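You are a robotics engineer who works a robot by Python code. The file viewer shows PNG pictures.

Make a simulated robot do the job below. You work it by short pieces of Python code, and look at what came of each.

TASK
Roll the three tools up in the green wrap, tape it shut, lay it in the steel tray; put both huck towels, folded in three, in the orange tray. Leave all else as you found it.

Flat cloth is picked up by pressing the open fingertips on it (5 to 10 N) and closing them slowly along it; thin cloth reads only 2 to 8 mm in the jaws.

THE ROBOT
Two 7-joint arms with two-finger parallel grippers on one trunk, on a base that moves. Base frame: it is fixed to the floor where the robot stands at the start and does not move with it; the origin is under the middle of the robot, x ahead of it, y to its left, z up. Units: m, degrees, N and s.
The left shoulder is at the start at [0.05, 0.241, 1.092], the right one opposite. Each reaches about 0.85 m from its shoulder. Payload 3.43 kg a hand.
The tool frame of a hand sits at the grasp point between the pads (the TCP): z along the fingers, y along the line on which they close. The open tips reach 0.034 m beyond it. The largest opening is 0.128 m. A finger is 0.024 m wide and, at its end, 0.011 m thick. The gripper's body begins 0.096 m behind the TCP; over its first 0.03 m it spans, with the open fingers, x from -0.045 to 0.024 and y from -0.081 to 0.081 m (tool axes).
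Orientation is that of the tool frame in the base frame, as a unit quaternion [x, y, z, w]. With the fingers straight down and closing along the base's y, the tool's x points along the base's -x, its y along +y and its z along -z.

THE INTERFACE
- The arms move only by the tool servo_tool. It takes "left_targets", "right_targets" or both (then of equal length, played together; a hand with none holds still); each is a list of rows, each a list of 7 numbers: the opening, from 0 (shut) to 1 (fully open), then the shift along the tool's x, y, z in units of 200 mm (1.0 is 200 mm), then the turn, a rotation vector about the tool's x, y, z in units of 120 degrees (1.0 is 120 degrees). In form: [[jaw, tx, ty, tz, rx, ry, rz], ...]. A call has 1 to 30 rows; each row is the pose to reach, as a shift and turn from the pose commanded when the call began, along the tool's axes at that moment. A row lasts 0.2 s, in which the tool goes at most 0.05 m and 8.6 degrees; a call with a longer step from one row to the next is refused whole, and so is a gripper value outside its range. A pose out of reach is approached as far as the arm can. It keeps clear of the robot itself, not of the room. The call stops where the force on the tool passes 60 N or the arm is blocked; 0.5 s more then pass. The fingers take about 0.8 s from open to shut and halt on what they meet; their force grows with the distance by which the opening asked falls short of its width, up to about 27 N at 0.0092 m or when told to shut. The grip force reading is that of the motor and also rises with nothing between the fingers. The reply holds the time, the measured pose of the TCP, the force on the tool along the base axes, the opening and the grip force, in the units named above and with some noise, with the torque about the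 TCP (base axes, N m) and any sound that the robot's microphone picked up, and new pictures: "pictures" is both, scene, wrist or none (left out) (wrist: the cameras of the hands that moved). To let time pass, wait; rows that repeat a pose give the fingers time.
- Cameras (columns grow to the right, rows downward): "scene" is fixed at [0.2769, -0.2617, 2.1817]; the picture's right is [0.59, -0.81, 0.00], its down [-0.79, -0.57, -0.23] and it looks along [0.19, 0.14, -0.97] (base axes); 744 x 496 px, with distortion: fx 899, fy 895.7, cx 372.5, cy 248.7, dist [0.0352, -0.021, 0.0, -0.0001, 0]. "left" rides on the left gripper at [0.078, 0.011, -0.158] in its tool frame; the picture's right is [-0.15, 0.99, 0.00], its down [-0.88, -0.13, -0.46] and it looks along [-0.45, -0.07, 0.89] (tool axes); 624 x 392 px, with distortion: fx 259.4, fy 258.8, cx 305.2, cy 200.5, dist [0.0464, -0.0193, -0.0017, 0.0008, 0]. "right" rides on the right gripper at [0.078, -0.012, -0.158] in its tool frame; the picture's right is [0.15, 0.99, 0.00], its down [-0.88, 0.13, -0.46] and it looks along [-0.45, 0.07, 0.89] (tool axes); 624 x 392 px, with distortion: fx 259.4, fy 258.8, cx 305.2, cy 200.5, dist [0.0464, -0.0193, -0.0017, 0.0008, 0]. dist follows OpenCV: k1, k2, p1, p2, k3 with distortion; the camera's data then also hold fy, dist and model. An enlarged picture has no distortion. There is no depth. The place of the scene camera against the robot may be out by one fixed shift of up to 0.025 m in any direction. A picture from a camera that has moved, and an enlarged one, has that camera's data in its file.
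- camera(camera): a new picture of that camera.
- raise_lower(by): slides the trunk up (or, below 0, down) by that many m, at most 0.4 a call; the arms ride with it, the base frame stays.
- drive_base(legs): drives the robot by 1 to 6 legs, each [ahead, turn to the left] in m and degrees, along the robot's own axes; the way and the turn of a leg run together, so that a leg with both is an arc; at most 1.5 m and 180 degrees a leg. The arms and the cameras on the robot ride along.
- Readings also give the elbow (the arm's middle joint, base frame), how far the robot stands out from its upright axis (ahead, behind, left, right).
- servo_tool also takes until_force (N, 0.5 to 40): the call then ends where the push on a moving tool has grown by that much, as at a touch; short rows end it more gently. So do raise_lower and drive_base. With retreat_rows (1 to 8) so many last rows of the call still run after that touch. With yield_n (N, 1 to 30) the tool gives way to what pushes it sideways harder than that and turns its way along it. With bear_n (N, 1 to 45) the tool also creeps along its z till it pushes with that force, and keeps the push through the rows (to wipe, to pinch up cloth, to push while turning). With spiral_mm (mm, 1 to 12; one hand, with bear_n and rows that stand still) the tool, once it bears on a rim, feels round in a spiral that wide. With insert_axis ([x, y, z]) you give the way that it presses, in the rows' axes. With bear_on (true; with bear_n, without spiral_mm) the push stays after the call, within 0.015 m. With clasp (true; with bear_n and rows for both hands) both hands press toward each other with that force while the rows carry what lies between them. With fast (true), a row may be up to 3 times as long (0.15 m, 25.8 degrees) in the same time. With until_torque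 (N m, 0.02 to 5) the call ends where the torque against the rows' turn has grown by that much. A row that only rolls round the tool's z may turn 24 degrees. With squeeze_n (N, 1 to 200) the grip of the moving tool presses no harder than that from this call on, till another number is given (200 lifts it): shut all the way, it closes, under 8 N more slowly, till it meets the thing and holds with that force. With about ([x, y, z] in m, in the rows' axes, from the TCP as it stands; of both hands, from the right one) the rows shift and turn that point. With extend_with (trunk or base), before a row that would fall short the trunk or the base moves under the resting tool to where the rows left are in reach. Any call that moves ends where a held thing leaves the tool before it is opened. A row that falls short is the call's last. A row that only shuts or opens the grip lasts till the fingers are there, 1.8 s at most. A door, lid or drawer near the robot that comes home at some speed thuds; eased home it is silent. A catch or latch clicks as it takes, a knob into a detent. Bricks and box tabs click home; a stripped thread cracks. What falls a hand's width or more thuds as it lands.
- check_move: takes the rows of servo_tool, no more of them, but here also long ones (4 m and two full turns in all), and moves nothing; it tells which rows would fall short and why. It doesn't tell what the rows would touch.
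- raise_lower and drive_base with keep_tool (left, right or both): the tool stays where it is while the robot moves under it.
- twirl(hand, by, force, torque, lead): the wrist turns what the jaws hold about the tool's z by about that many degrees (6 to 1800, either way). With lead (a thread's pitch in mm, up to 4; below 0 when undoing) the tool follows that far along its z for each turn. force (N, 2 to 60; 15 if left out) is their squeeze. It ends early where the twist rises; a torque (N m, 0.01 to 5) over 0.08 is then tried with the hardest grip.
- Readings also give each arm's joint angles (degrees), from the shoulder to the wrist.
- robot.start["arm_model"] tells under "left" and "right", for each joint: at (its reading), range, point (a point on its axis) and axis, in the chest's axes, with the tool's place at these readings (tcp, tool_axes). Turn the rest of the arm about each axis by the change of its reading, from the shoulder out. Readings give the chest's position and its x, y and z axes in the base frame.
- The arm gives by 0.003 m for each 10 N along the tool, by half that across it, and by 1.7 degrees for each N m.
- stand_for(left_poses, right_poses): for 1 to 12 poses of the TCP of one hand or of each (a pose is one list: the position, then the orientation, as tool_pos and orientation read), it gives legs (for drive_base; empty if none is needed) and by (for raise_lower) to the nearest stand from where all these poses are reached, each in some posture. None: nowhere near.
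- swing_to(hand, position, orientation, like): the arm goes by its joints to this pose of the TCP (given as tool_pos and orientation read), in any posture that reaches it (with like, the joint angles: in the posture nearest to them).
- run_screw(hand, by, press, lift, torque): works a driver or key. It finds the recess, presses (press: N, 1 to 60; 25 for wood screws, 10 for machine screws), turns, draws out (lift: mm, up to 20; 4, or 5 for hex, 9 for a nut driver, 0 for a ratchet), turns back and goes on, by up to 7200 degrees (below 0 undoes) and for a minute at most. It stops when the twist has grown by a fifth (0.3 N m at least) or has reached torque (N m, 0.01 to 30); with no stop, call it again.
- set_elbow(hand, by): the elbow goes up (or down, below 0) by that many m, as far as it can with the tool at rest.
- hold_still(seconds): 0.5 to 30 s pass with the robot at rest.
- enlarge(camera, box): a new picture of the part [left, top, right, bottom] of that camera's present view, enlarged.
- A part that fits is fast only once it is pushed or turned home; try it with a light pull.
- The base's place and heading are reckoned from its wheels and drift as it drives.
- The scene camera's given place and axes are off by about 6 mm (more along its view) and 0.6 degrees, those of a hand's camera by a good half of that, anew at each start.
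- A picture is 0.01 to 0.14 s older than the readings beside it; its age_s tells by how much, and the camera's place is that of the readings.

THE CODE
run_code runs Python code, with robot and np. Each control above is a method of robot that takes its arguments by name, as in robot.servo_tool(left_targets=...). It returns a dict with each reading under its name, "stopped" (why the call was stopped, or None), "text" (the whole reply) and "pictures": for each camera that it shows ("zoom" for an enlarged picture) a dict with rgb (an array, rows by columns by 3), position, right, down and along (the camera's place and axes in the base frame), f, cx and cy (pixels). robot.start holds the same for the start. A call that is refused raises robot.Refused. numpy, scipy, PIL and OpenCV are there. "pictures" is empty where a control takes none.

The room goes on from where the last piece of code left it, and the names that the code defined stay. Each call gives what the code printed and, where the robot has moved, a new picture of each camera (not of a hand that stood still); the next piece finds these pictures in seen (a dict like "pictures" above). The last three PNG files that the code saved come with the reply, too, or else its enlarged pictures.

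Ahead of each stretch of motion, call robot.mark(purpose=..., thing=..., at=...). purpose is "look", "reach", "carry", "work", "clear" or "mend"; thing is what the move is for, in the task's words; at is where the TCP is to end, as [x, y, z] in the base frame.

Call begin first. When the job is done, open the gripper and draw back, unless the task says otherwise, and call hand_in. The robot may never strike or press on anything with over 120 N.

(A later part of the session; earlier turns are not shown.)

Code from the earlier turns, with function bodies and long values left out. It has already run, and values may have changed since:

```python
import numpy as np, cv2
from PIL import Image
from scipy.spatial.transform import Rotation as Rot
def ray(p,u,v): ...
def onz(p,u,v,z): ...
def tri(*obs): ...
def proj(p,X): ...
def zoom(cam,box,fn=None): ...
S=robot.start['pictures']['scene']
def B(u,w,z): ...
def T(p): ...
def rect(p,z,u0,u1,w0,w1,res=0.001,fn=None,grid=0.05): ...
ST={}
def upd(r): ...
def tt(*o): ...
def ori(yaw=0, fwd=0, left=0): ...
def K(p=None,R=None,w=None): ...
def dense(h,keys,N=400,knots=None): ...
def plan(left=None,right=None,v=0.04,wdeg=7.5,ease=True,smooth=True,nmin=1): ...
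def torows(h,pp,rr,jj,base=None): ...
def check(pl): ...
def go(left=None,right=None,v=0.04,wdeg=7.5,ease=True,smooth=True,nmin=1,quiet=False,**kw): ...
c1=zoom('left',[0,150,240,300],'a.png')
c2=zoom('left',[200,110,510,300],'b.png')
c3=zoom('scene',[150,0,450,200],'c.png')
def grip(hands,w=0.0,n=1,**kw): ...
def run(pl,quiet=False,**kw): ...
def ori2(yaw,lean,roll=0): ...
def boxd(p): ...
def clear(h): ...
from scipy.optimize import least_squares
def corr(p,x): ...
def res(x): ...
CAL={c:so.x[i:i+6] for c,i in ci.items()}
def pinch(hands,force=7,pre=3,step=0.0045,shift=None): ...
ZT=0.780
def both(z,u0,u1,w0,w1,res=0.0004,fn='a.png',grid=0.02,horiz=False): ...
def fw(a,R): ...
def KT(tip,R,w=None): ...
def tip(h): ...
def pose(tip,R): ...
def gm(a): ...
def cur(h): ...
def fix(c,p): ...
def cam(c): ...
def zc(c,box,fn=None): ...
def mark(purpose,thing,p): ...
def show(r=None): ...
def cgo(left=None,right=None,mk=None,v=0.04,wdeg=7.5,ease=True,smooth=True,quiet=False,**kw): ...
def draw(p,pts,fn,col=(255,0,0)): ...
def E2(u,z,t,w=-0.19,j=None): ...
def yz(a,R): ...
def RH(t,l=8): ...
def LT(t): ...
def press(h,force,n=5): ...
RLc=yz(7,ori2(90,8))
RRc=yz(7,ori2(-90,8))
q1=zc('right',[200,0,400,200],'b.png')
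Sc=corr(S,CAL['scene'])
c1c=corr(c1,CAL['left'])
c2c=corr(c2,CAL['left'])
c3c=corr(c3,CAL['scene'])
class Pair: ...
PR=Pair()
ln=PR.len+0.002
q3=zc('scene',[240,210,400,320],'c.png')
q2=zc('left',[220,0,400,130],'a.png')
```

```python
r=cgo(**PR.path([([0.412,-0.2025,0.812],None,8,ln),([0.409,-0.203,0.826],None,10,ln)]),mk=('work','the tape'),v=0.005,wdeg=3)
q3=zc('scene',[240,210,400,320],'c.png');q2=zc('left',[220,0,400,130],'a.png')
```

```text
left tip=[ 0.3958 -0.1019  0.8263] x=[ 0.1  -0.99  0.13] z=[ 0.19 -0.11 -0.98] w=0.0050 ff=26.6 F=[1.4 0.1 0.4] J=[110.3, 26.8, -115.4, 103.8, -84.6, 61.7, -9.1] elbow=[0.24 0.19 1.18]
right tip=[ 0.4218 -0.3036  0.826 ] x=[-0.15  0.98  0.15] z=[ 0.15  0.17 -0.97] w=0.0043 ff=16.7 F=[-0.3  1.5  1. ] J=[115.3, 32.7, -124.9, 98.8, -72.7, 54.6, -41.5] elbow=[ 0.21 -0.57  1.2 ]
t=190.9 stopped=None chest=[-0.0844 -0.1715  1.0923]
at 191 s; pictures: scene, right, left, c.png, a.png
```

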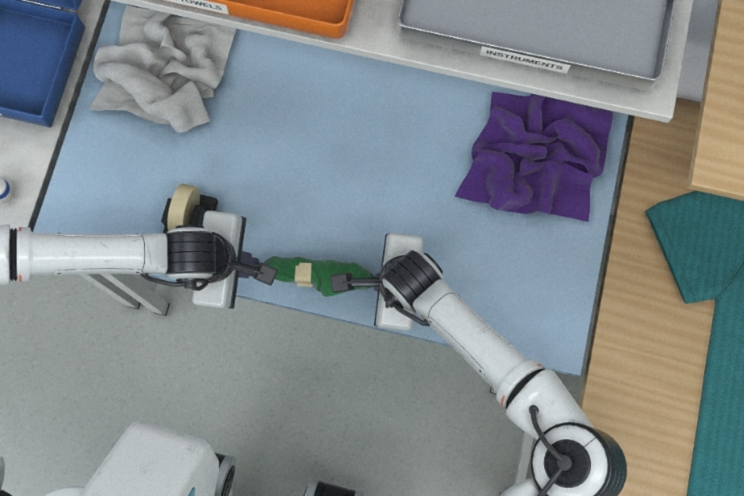

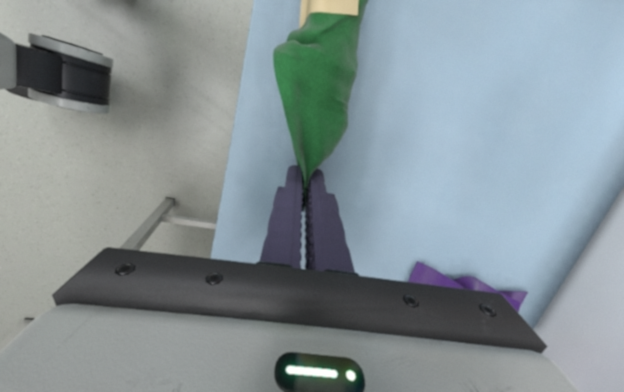

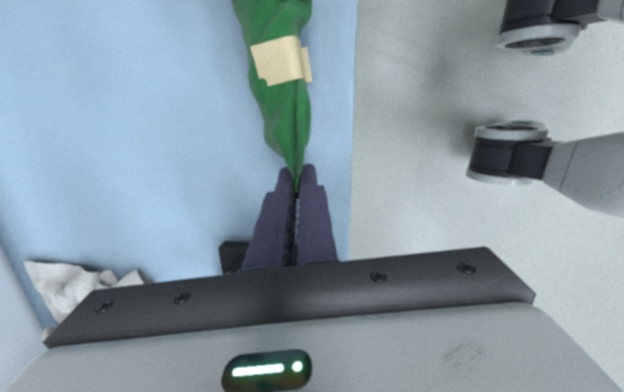

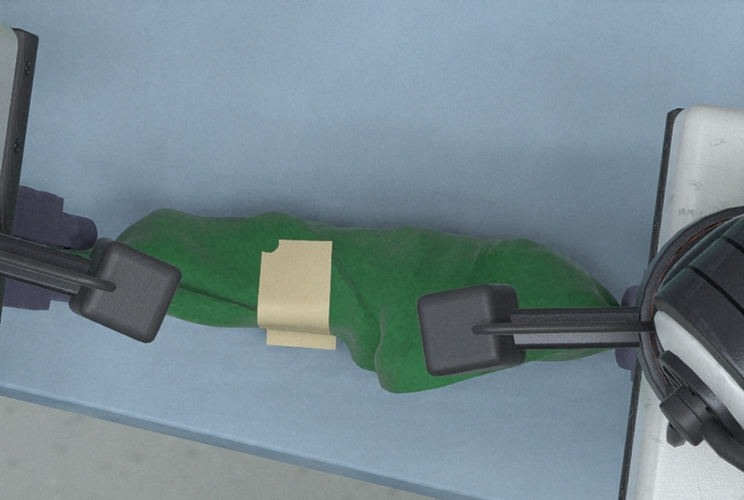

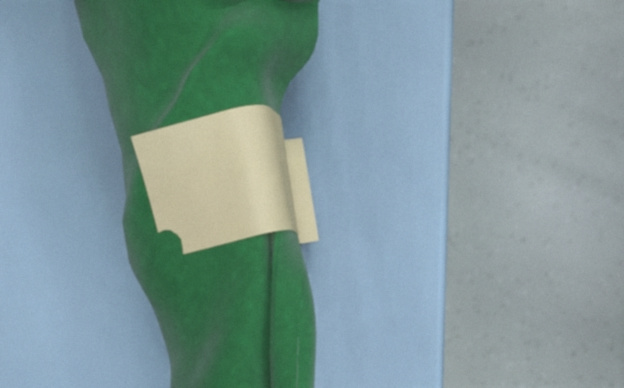

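```python
print('end L',tt((q3,267,345),(q2,318,241)),'end R',tt((q3,335,349),(q2,301,138)))
print('far R',tt((q3,332,241),(q2,131,137)))
q1=zc('right',[250,0,400,95],'b.png');q3=zc('scene',[275,245,345,300],'c.png')
```

```text
end L (array([ 0.3882, -0.1728,  0.8033]), [0.0006, 0.0006]) end R (array([ 0.3923, -0.1959,  0.8034]), [0.0009, 0.0009])
far R (array([ 0.4204, -0.1905,  0.8453]), [0.0013, 0.0013])
at 191 s; pictures: b.png, c.png
```

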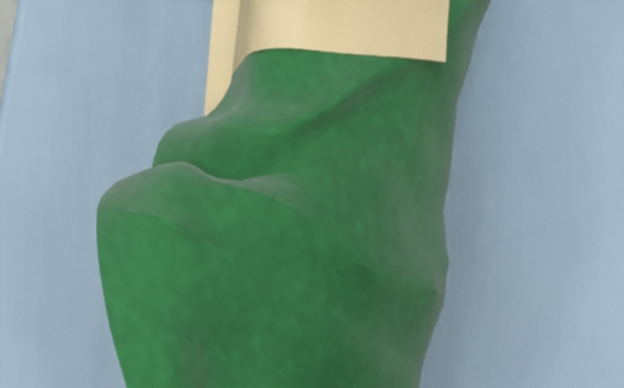

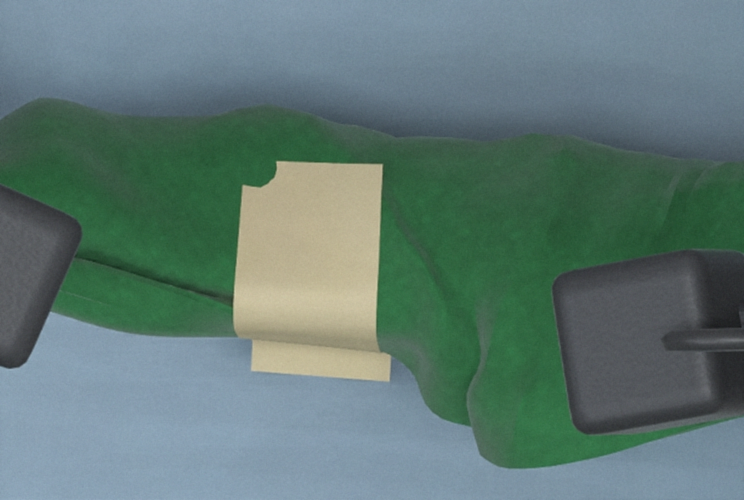

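```python
r=cgo(**PR.path([([0.44,-0.203,0.835],5,25,ln),([0.485,-0.203,0.832],2,45,ln)]),mk=('work','the tape'),v=0.02,wdeg=6)
q3=zc('scene',[250,180,410,290],'c.png');q2=zc('left',[220,0,400,130],'a.png');q1=zc('right',[230,0,410,130],'b.png')
```

```text
left tip=[ 0.4814 -0.1016  0.832 ] x=[-0.07 -0.99  0.09] z=[ 0.71 -0.12 -0.7 ] w=0.0047 ff=27.5 F=[-0.8  1.   1.4] J=[108.7, 25.0, -125.2, 114.6, -138.8, 58.0, 21.5] elbow=[0.24 0.18 1.17]
right tip=[ 0.4885 -0.3042  0.832 ] x=[-0.13  0.99  0.11] z=[ 0.7   0.17 -0.69] w=0.0043 ff=16.8 F=[-4.   3.8 -1.4] J=[106.8, 39.6, -124.5, 116.7, -142.1, 49.7, 9.0] elbow=[ 0.2  -0.6   1.15]
t=192.8 stopped=None chest=[-0.0844 -0.1715  1.0924]
at 193 s; pictures: scene, right, left, c.png, a.png, b.png
```

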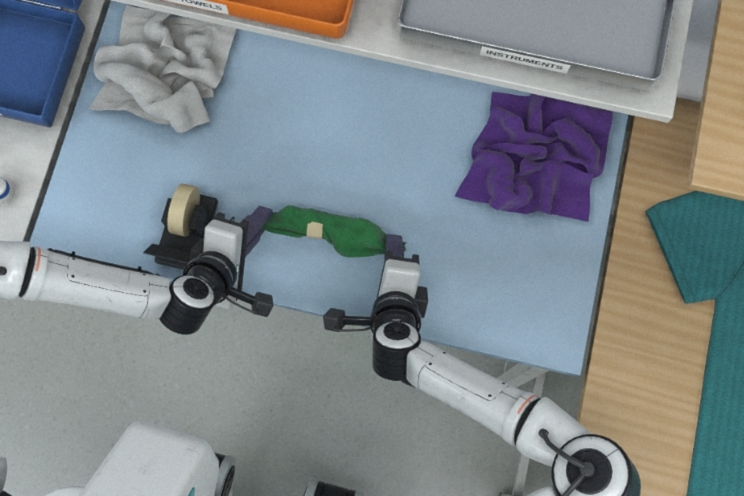

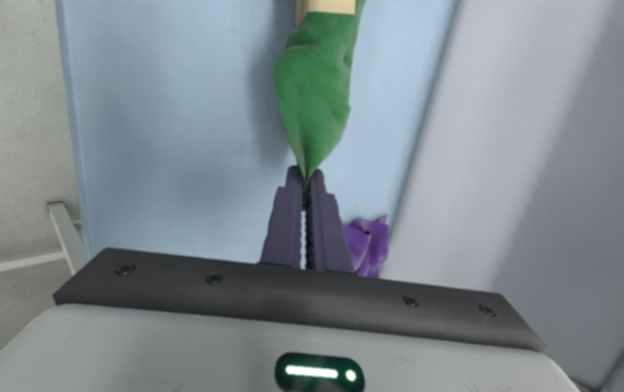

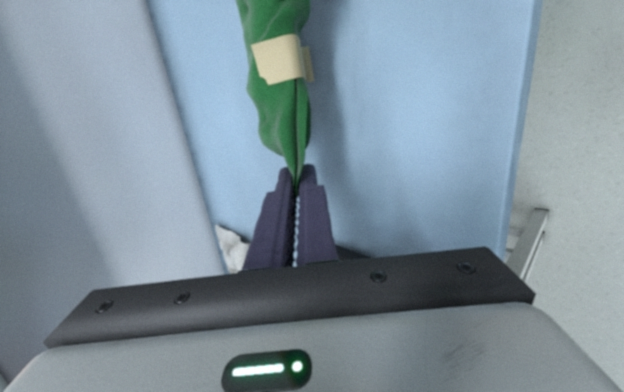

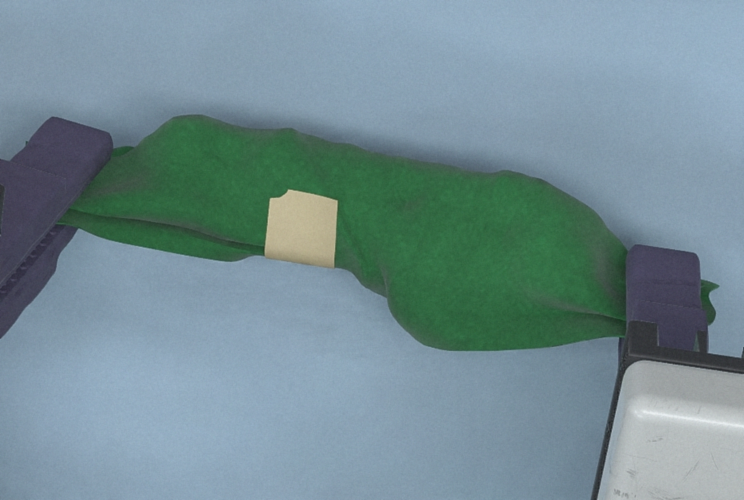

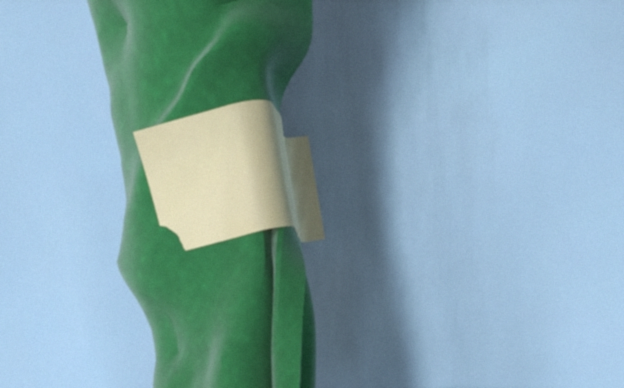

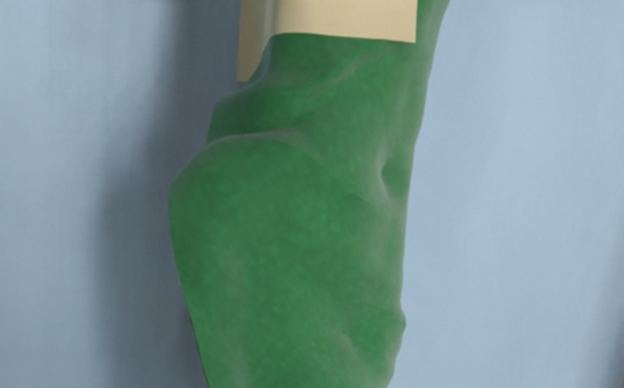

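```python
r=cgo(**PR.path([([0.481,-0.203,0.814],2,46,ln),([0.466,-0.203,0.801],2,46,ln),([0.448,-0.203,0.794],2,38,ln),([0.441,-0.203,0.788],2,18,ln),([0.440,-0.203,0.7845],2,4,ln)]),mk=('work','the tape'),v=0.008,wdeg=5)
q3=zc('scene',[250,200,410,310],'c.png');q2=zc('left',[220,0,400,130],'a.png');q1=zc('right',[230,0,410,130],'b.png')
```

```text
left tip=[ 0.437  -0.1023  0.7849] x=[ 0.02 -0.99  0.14] z=[ 0.08 -0.14 -0.99] w=0.0047 ff=27.2 F=[0.3 0.2 0.4] J=[102.9, 22.1, -116.3, 85.5, -75.1, 61.1, -30.2] elbow=[0.26 0.17 1.15]
right tip=[ 0.4437 -0.3051  0.7855] x=[-0.04  0.99  0.14] z=[ 0.07  0.15 -0.99] w=0.0043 ff=16.5 F=[ 0.1  2.3 -0.1] J=[103.2, 29.6, -117.2, 85.9, -73.6, 61.8, -42.4] elbow=[ 0.24 -0.55  1.15]
t=196.7 stopped=None chest=[-0.0843 -0.1714  1.092 ]
at 197 s; pictures: scene, right, left, c.png, a.png, b.png
```

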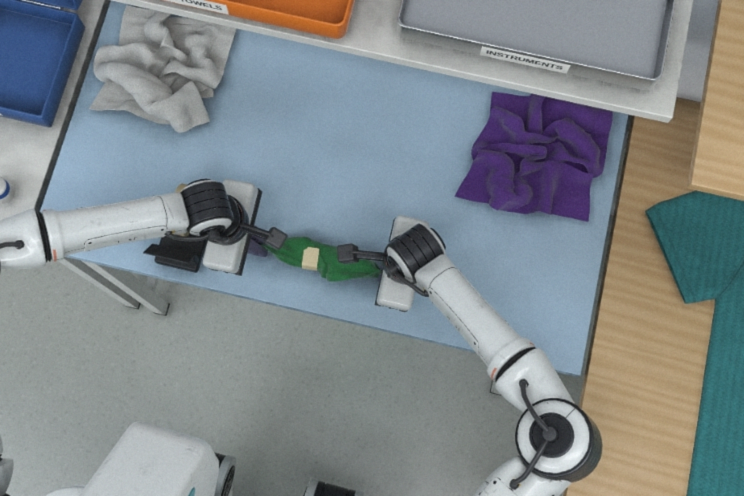

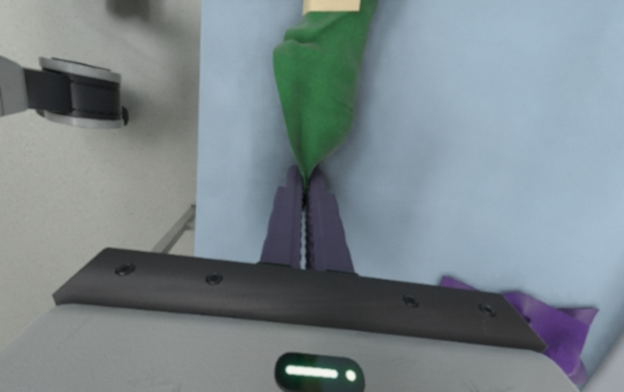

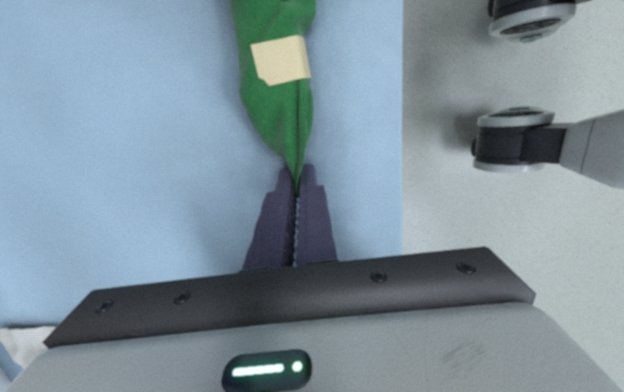

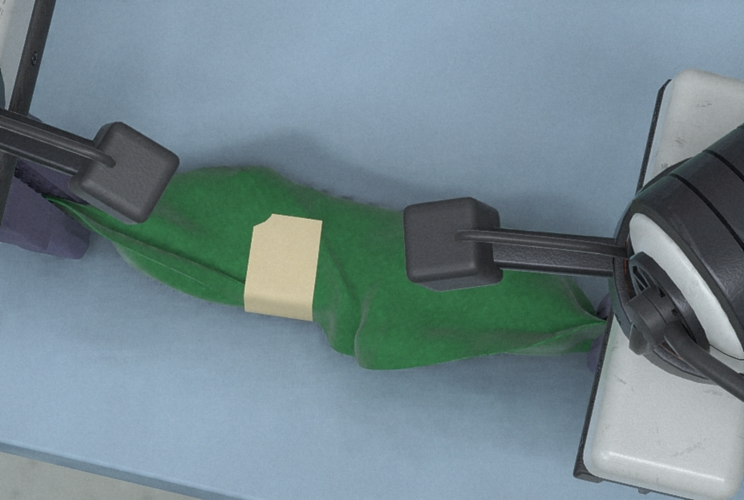

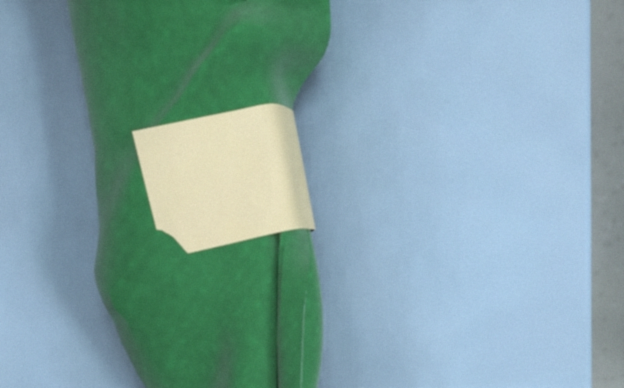

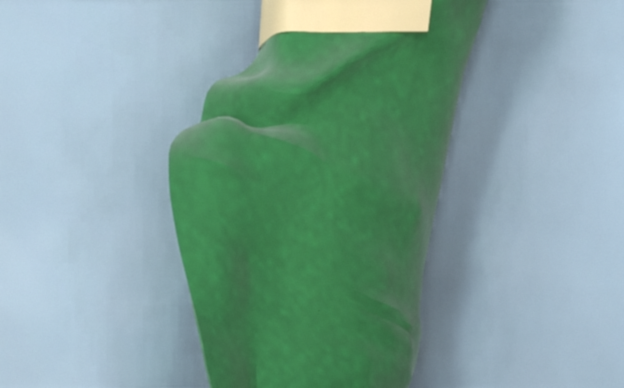

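```python
AM=robot.start['arm_model']
def fk(h,q):
    m=AM[h];Rm=np.eye(3);t=np.zeros(3);pts=[]
    for i in range(7):
        ax=np.array(m['axis'][i]);p=np.array(m['point'][i]);pts.append(Rm@p+t)
        Ri=Rot.from_rotvec(ax/np.linalg.norm(ax)*np.radians(q[i]-m['at'][i])).as_matrix()
        t=t+Rm@(p-Ri@p);Rm=Rm@Ri
    return Rm@np.array(m['tcp'])+t,Rm@np.array(m['tool_axes']).T,pts
def ik(h,tipT,R,base,q0=None):
    # base=(u,w,heading in table frame,chest z)
    Rb=Rot.from_euler('z',base[2],degrees=True);p=Rb.inv().apply(np.array(tipT)-R.apply([0,0,0.034])-np.array([base[0],base[1],base[3]]));Rm=(Rb.inv()*R).as_matrix()
    rg=np.array(AM[h]['range']);q0=np.array(ST[h+'_joint angles'] if q0 is None else q0,float)
    def f(q):
        a,b,_=fk(h,q);return np.concatenate([(a-p)*100,Rot.from_matrix(b@Rm.T).as_rotvec()*20,(q-q0)*0.0005])
    s=least_squares(f,np.clip(q0,rg[:,0]+4.1,rg[:,1]-4.1),bounds=(rg[:,0]+4,rg[:,1]-4));a,b,pts=fk(h,s.x)
    return np.round(s.x),round(float(np.linalg.norm(a-p)),4),np.round(Rb.apply(pts[3])+[base[0],base[1],base[3]],2)
for base in[(0.13,-0.171,0,1.22),(0.13,-0.19,-12,1.22)]:
  for c,t in[([0.745,-0.40,1.15],25),([0.745,-0.40,1.15],35),([0.72,-0.40,1.22],35)]:
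    kl,kr=PR.key(c,0,t,ln)
    print(base,c,t,ik('left',kl[0]+kl[1].apply([0,0,.034]),kl[1],base),ik('right',kr[0]+kr[1].apply([0,0,.034]),kr[1],base))
```

```text
(0.13, -0.171, 0, 1.22) [0.745, -0.4, 1.15] 25 (array([ 117.,  -16., -106.,   40.,  -71.,   75.,  -37.]), 0.0, array([ 0.44, -0.03,  1.35])) (array([ 124.,   52., -110.,   78.,  -74.,   75.,  -67.]), 0.0, array([ 0.36, -0.64,  1.33]))
(0.13, -0.171, 0, 1.22) [0.745, -0.4, 1.15] 35 (array([ 121.,  -10., -109.,   60.,  -81.,   65.,  -22.]), 0.0, array([ 0.44, -0.  ,  1.37])) (array([ 124.,   60., -110.,   91.,  -83.,   65.,  -61.]), 0.0, array([ 0.33, -0.67,  1.31]))
(0.13, -0.171, 0, 1.22) [0.72, -0.4, 1.22] 35 (array([ 128.,  -10., -105.,   57.,  -76.,   72.,  -26.]), 0.0, array([ 0.42, -0.  ,  1.4 ])) (array([ 131.,   59., -106.,   89.,  -79.,   75.,  -62.]), 0.0, array([ 0.32, -0.67,  1.33]))
(0.13, -0.19, -12, 1.22) [0.745, -0.4, 1.15] 25 (array([ 122.,    8., -110.,   68.,  -75.,   73.,  -23.]), 0.0, array([0.49, 0.  , 1.38])) (array([ 117.,   30., -106.,   63.,  -69.,   72.,  -72.]), 0.0, array([ 0.35, -0.62,  1.34]))
(0.13, -0.19, -12, 1.22) [0.745, -0.4, 1.15] 35 (array([ 125.,   10., -113.,   80.,  -86.,   67.,  -11.]), 0.0, array([0.49, 0.02, 1.39])) (array([ 118.,   38., -107.,   79.,  -77.,   60.,  -64.]), 0.0, array([ 0.32, -0.66,  1.34]))
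(0.13, -0.19, -12, 1.22) [0.72, -0.4, 1.22] 35 (array([ 132.,   10., -109.,   78.,  -79.,   73.,  -15.]), 0.0, array([0.46, 0.02, 1.42])) (array([ 125.,   39., -104.,   78.,  -73.,   68.,  -65.]), 0.0, array([ 0.3 , -0.65,  1.36]))
at 197 s; pictures: none, as the robot has not moved
```

```python
mark('carry','the taped roll',[0.727,-0.50,1.18])
r=upd(robot.raise_lower(by=0.13));print(r['stopped'])
r=cgo(**PR.path([([0.455,-0.26,1.04],1,18,ln),([0.49,-0.40,1.235],0,32,ln)]),v=0.04,wdeg=6)
q2=zc('left',[220,0,400,130],'a.png')
```

```text
None
left tip=[ 0.4901 -0.2983  1.2353] x=[-0.07 -0.99  0.11] z=[ 0.52 -0.13 -0.84] w=0.0047 ff=27.1 F=[-0.8 -0.  -1.2] J=[128.1, -10.1, -101.6, 53.5, -74.0, 77.0, -28.1] elbow=[ 0.21 -0.01  1.4 ]
right tip=[ 0.4893 -0.5017  1.2356] x=[-0.06  0.99  0.13] z=[ 0.53  0.14 -0.84] w=0.0043 ff=16.6 F=[-2.1  3.6 -2.9] J=[133.7, 56.4, -107.4, 86.1, -75.6, 78.8, -62.6] elbow=[ 0.1  -0.66  1.35]
t=201.9 stopped=None chest=[-0.0843 -0.1714  1.2221]
at 202 s; pictures: scene, right, left, a.png
```

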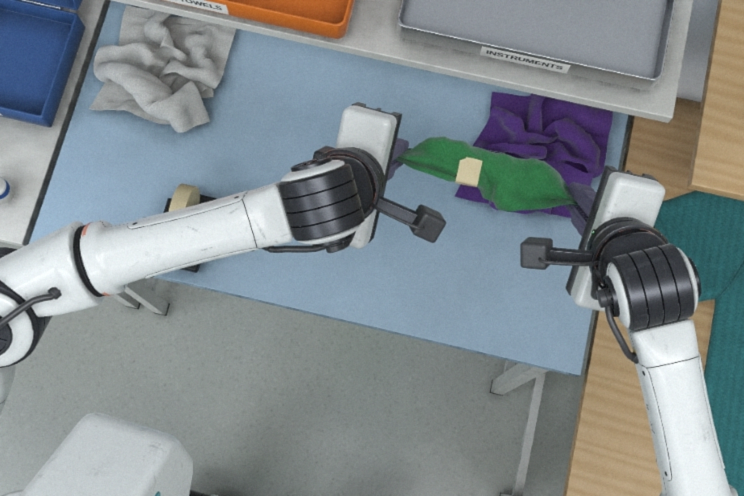

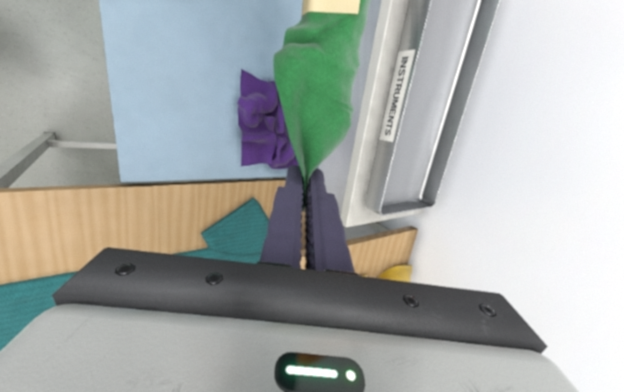

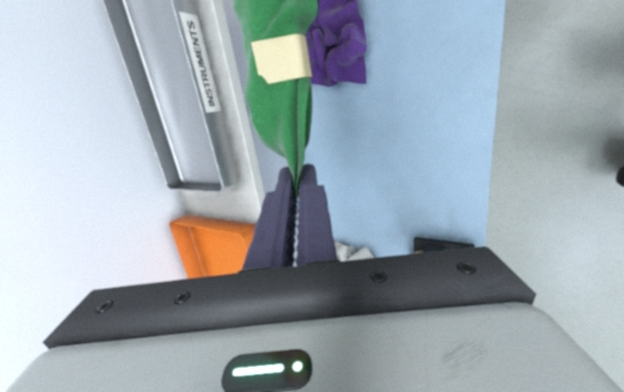

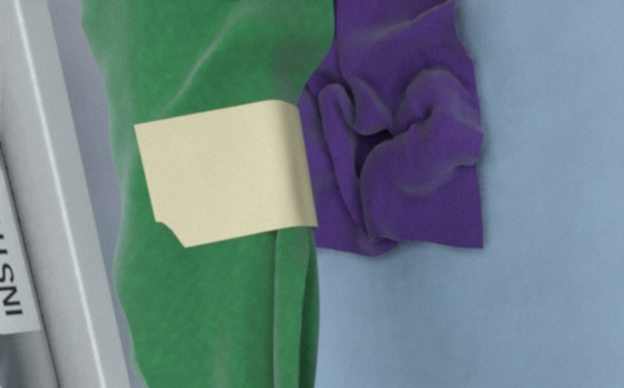

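```python
mark('carry','the taped roll',[0.69,-0.50,1.265])
r=upd(robot.drive_base(legs=[[0.21,0]]));print(r['stopped'],ST['robot x, y, heading']);show()
pr=cam('right');pL=cam('left')
a=rect(pr,1.172,0.6,0.9,-0.62,-0.14,0.0006,None,0.02);b=rect(pL,1.172,0.6,0.9,-0.62,-0.14,0.0006,None,0.02)
Image.fromarray(np.vstack([a,b])).save('a.png')
```

```text
None [0.1745, -0.1155, 21.3]
left tip=[ 0.6955 -0.3022  1.2349] x=[-0.08 -0.99  0.11] z=[ 0.52 -0.13 -0.84] w=0.0047 ff=26.9 F=[-0.4  0.1  0.3] J=[128.0, -10.0, -101.6, 53.5, -74.0, 77.0, -28.1] elbow=[ 0.41 -0.01  1.4 ]
right tip=[ 0.6942 -0.506   1.2355] x=[-0.06  0.99  0.13] z=[ 0.53  0.14 -0.84] w=0.0043 ff=16.1 F=[-3.2  3.9 -1.3] J=[133.7, 56.3, -107.4, 86.0, -75.5, 78.8, -62.6] elbow=[ 0.31 -0.66  1.35]
t=204.0 stopped=None chest=[ 0.1213 -0.1741  1.2221]
at 204 s; pictures: scene, right, left, a.png
```

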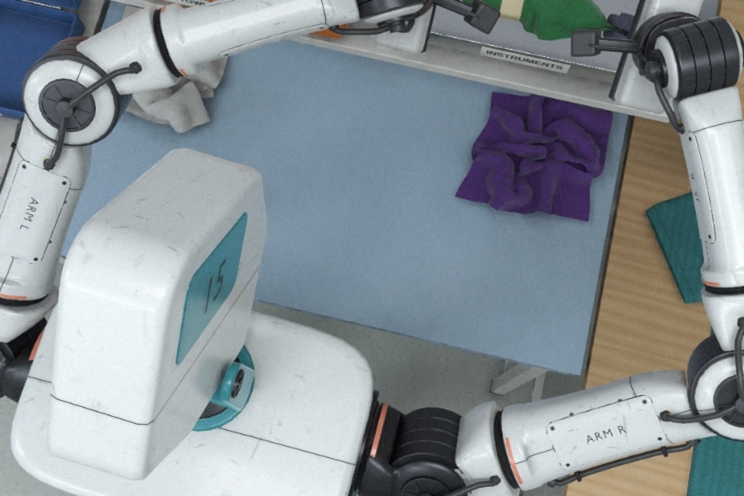

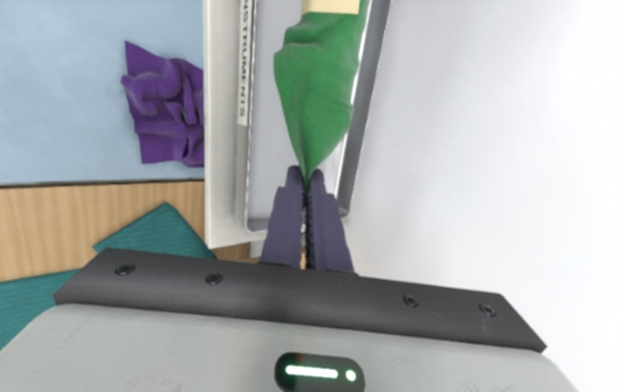

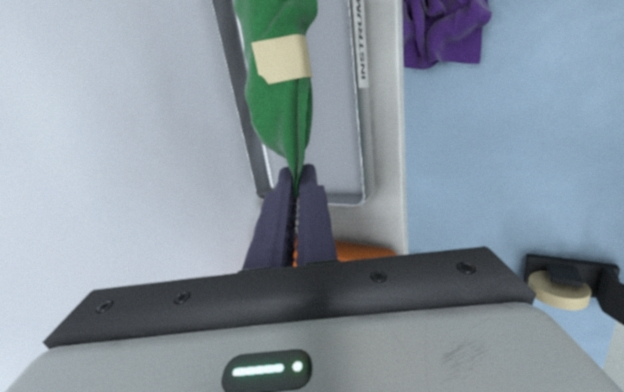

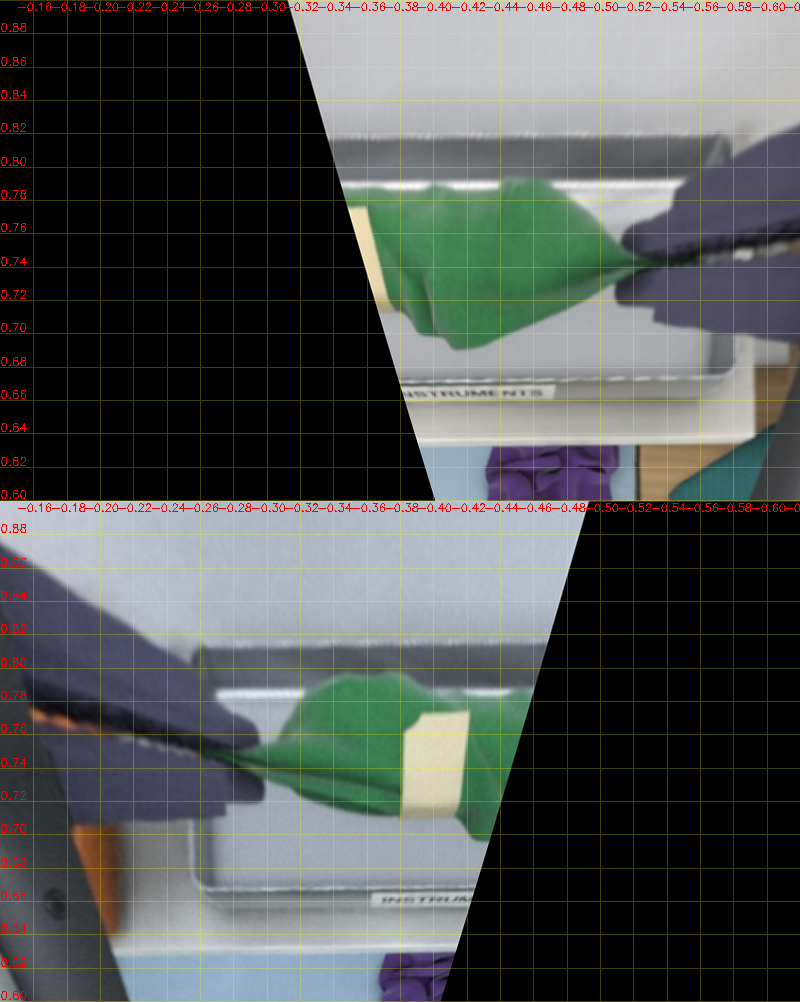

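```python
r=cgo(**PR.path([([0.735,-0.409,1.205],0,31,ln),([0.746,-0.410,1.172],0,28,ln),([0.746,-0.410,1.157],0,27,ln)]),mk=('carry','the taped roll'),v=0.018,wdeg=5)
```

```text
left tip=[ 0.7458 -0.308   1.157 ] x=[-0.06 -0.99  0.12] z=[ 0.45 -0.14 -0.88] w=0.0047 ff=27.3 F=[0.6 0.4 1.1] J=[109.3, -16.3, -86.3, 36.5, -94.9, 81.3, -37.2] elbow=[ 0.45 -0.04  1.32]
right tip=[ 0.7458 -0.5111  1.1571] x=[-0.06  0.99  0.14] z=[ 0.45  0.15 -0.88] w=0.0043 ff=16.4 F=[-3.1  3.4 -0.4] J=[121.6, 50.5, -108.2, 74.8, -74.8, 73.2, -68.9] elbow=[ 0.35 -0.65  1.33]
t=206.7 stopped=None chest=[ 0.1213 -0.174   1.2221]
at 207 s; pictures: scene, right, left
```

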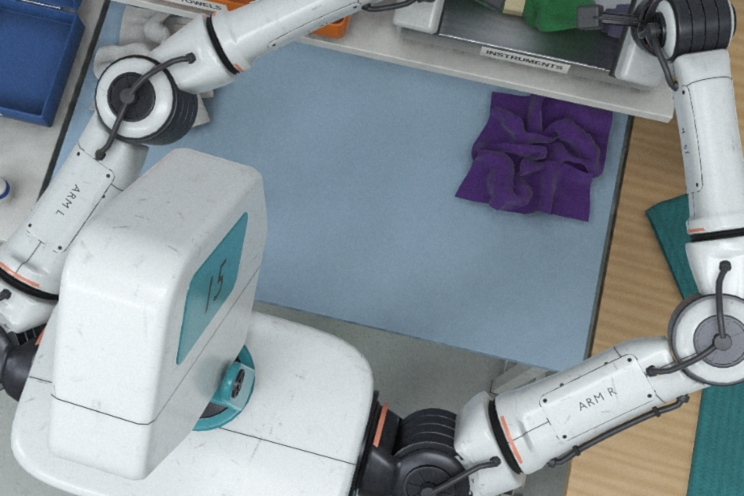

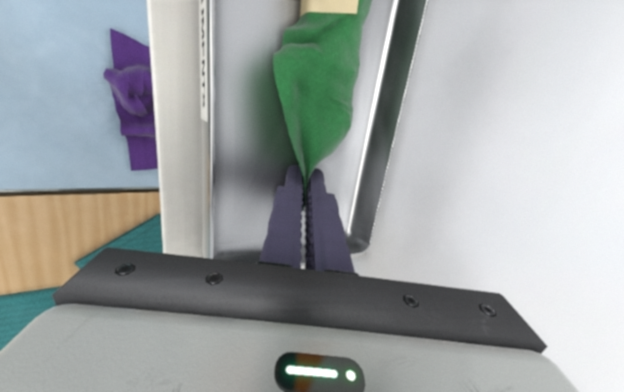

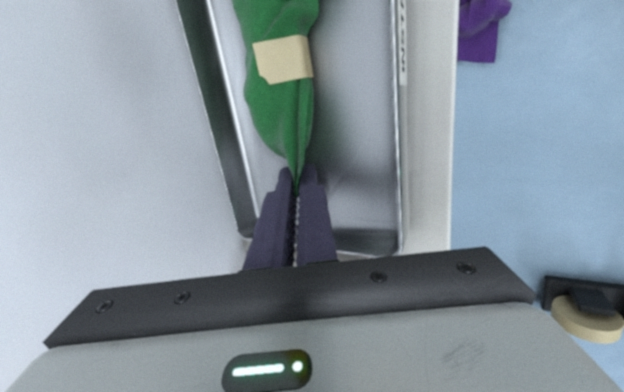

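```python
mark('clear','the taped roll',[0.67,-0.50,1.27])
grip(['left','right'],0.022)
r=cgo(**PR.path([([0.728,-0.410,1.195],0,27,ln+0.006,0.024),([0.685,-0.405,1.245],0,30,ln+0.006,0.024)]),v=0.025)
q3=zc('scene',[440,0,640,130],'c.png');q2=zc('left',[150,0,420,240],'a.png');q1=zc('right',[190,0,460,240],'b.png')
```

```text
left tip=[ 0.6858 -0.2994  1.2455] x=[-0.08 -0.99  0.12] z=[ 0.5  -0.14 -0.86] w=0.0245 ff=0.0 F=[0.7 0.4 1.3] J=[119.1, -9.5, -82.0, 52.5, -92.1, 89.0, -28.3] elbow=[ 0.44 -0.01  1.37]
right tip=[ 0.6852 -0.5107  1.2452] x=[-0.06  0.99  0.13] z=[ 0.5   0.14 -0.86] w=0.0223 ff=0.1 F=[-2.1  3.8 -1.1] J=[134.1, 55.7, -106.2, 83.5, -73.9, 82.6, -64.0] elbow=[ 0.31 -0.66  1.35]
t=213.3 stopped=None chest=[ 0.1213 -0.174   1.2227]
at 213 s; pictures: scene, right, left, c.png, a.png, b.png
```

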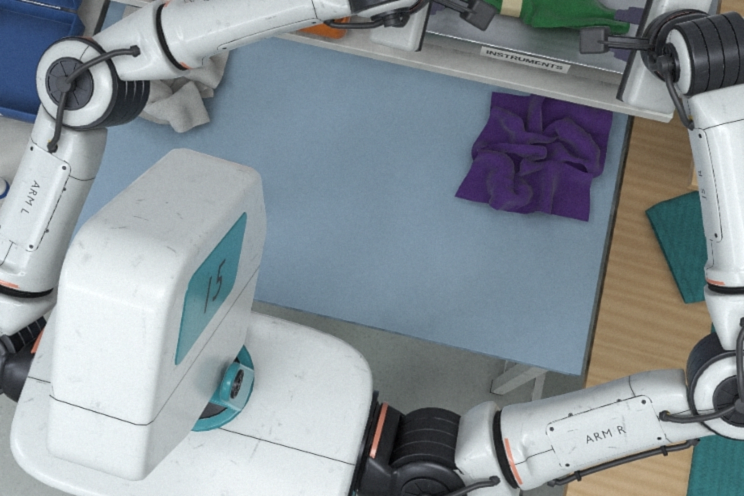

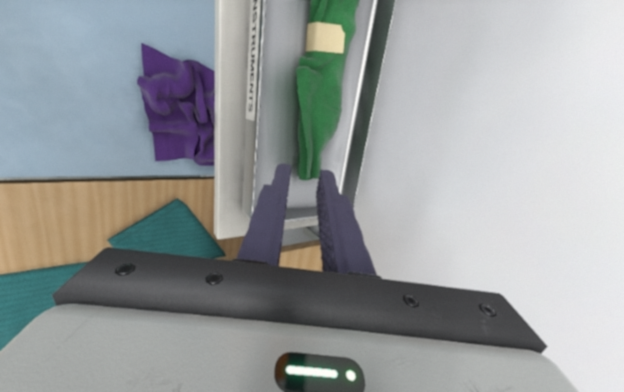

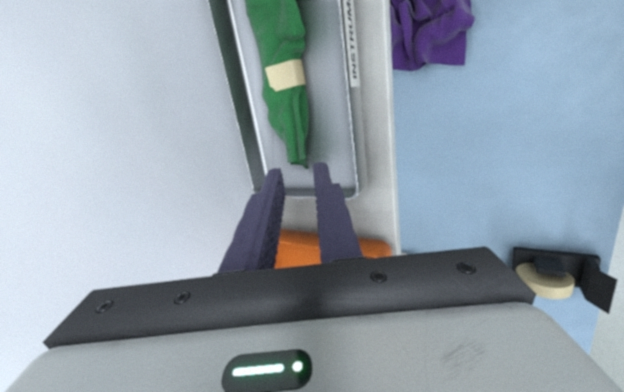

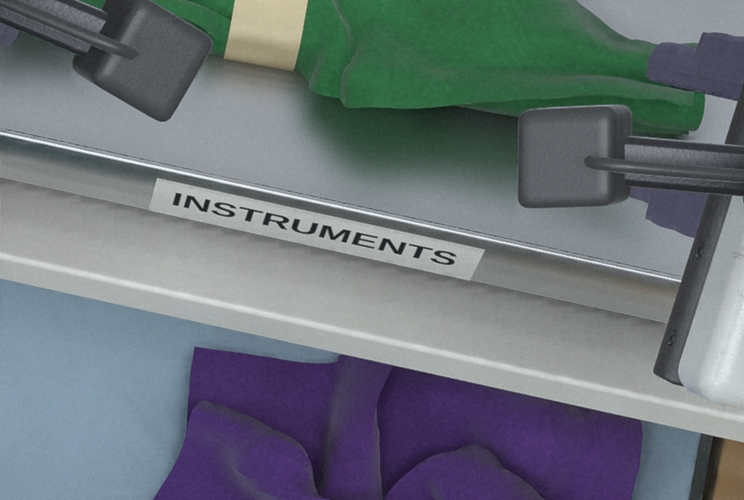

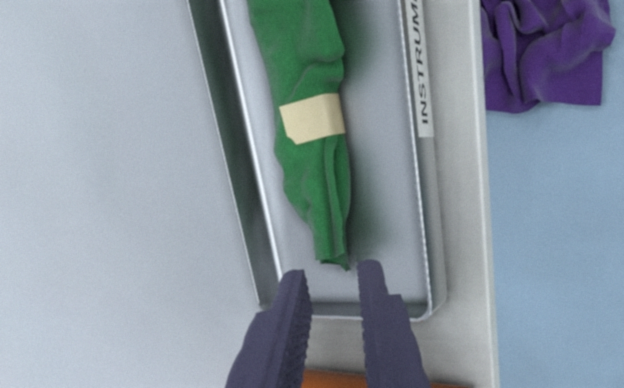

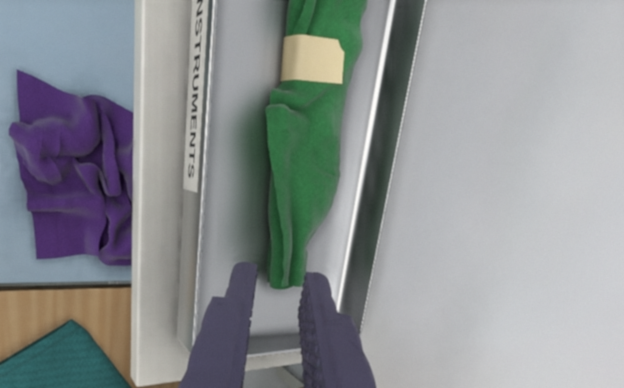

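```python
SH=(np.array([0.630,-0.61,1.122]),np.array([0.85,0.26,1.19]))
q3=zc('scene',[440,80,640,240],'c.png')
rect(q3,ZT+0.003,0.55,0.82,-0.64,-0.34,0.0004,'b.png',0.02);
def OD(az,t):   # fingers point along azimuth az (deg from +u toward +w), t deg from straight down; camera on top
    return yz(az,fw(t,ori(180)))
base=(0.121,-0.174,-0.7,1.22)
for cz in (1.22,1.12):
  b=base[:3]+(cz,)
  for az,t in[(-45,45),(-40,50),(-30,45)]:
    print(cz,az,t,ik('left',[0.61,-0.397,0.79],OD(az,t),b,[105,0,-110,80,-90,60,-80]))
  for az,t in[(45,40),(30,40),(0,40)]:
    print(cz,'R',az,t,ik('right',[0.62,-0.577,0.79],OD(az,t),b,[100,50,-110,100,-70,50,0]))
```

```text
1.22 -45 45 (array([  55.,   -3.,  -94.,   76., -160.,   49.,   55.]), 0.0, array([0.42, 0.03, 1.04]))
1.22 -40 50 (array([  84.,  -19., -137.,   77., -160.,   41.,  115.]), 0.0005, array([ 0.46, -0.05,  1.18]))
1.22 -30 45 (array([  63.,  -12., -108.,   72., -160.,   58.,   84.]), 0.0, array([ 0.44, -0.02,  1.08]))
1.22 R 45 40 (array([ 63.,  75., -99.,  81., -42.,  31., -76.]), 0.0, array([ 0.25, -0.71,  1.17]))
1.22 R 30 40 (array([  71.,   78., -111.,   93.,  -63.,   14.,  -42.]), 0.0, array([ 0.24, -0.72,  1.19]))
1.22 R 0 40 (array([  60.,   76., -100.,  108., -160.,   32.,   75.]), 0.0, array([ 0.24, -0.71,  1.17]))
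1.12 -45 45 (array([  53.,   -2.,  -77.,   88., -157.,   65.,   42.]), 0.0, array([0.42, 0.03, 0.94]))
1.12 -40 50 (array([  65.,   -1.,  -94.,   90., -160.,   61.,   67.]), 0.0, array([0.45, 0.04, 0.99]))
1.12 -30 45 (array([  61.,   -8.,  -88.,   85., -160.,   73.,   67.]), 0.0, array([ 0.44, -0.  ,  0.97]))
1.12 R 45 40 (array([  89.,   83., -111.,   92.,  -54.,   40.,  -59.]), 0.0, array([ 0.22, -0.72,  1.11]))
1.12 R 30 40 (array([  93.,   87., -116.,  103.,  -78.,   29.,  -25.]), 0.0, array([ 0.2 , -0.72,  1.11]))
1.12 R 0 40 (array([  88.,   85., -113.,  119., -138.,   40.,   58.]), 0.0, array([ 0.21, -0.72,  1.11]))
at 213 s; pictures: c.png, b.png
```

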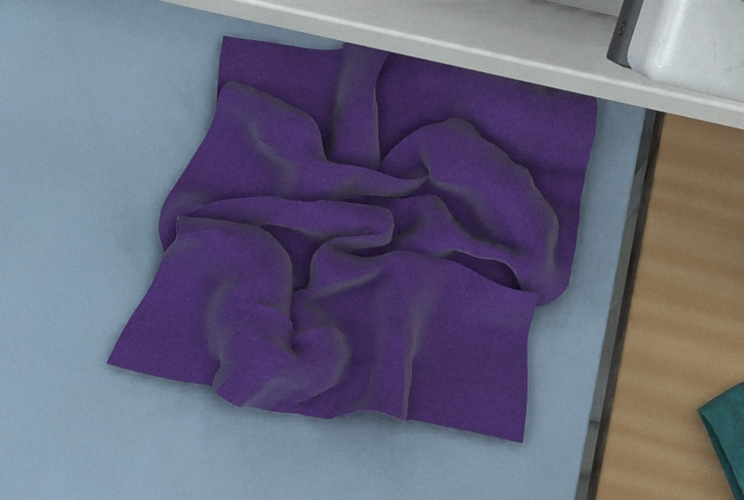

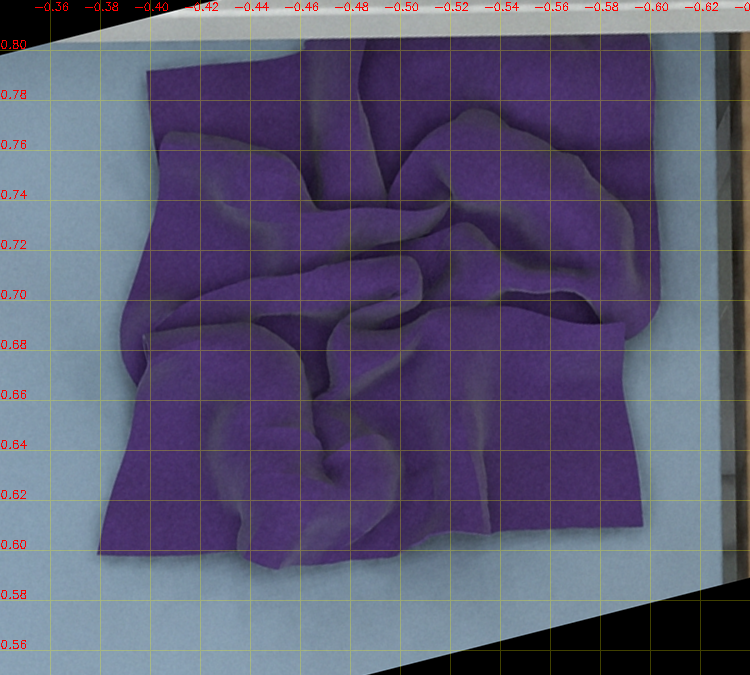

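```python
show()
```

```text
left tip=[ 0.6858 -0.2994  1.2455] x=[-0.08 -0.99  0.12] z=[ 0.5  -0.14 -0.86] w=0.0245 ff=0.0 F=[0.7 0.4 1.3] J=[119.1, -9.5, -82.0, 52.5, -92.1, 89.0, -28.3] elbow=[ 0.44 -0.01  1.37]
right tip=[ 0.6852 -0.5107  1.2452] x=[-0.06  0.99  0.13] z=[ 0.5   0.14 -0.86] w=0.0223 ff=0.1 F=[-2.1  3.8 -1.1] J=[134.1, 55.7, -106.2, 83.5, -73.9, 82.6, -64.0] elbow=[ 0.31 -0.66  1.35]
t=213.3 stopped=None chest=[ 0.1213 -0.174   1.2227]
at 213 s; pictures: none, as the robot has not moved
```

```python
s=cam('scene');Image.fromarray(s['rgb']).resize((1488,992),Image.LANCZOS).save('a.png')
```

```text
at 213 s; pictures: a.png
```

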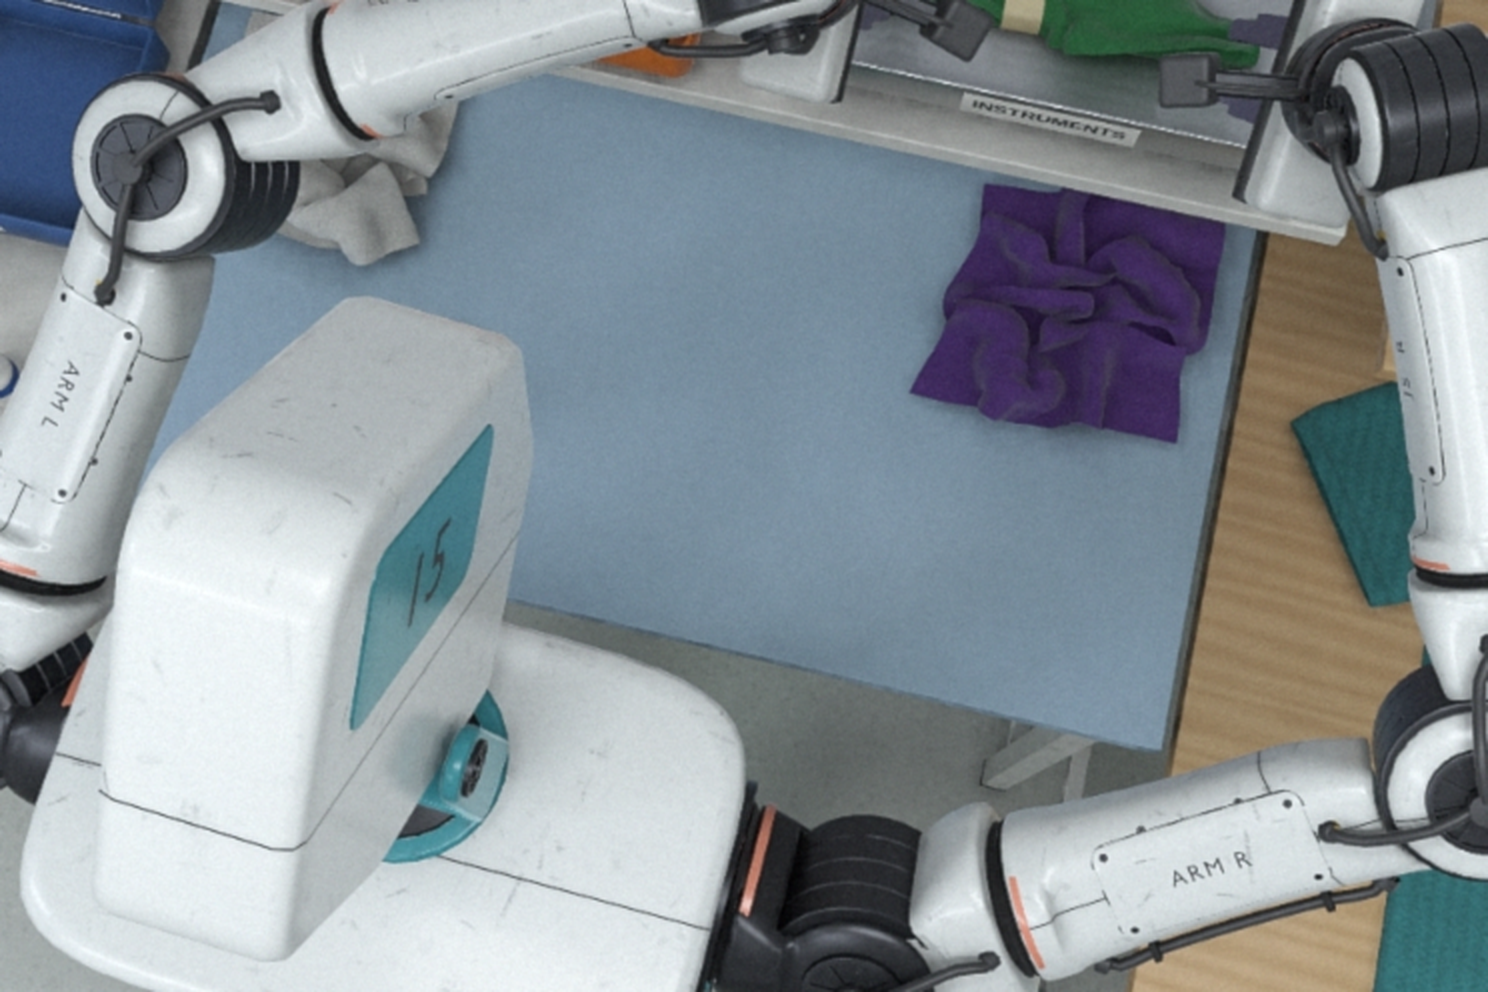

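```python
z=zc('scene',[440,75,630,235],'a.png')
rect(z,0.783,0.55,0.87,-0.64,-0.33,0.0004,'b.png',0.02)
print(z['rgb'].shape)
```

```text
(500, 744, 3)
at 213 s; pictures: a.png, b.png
```

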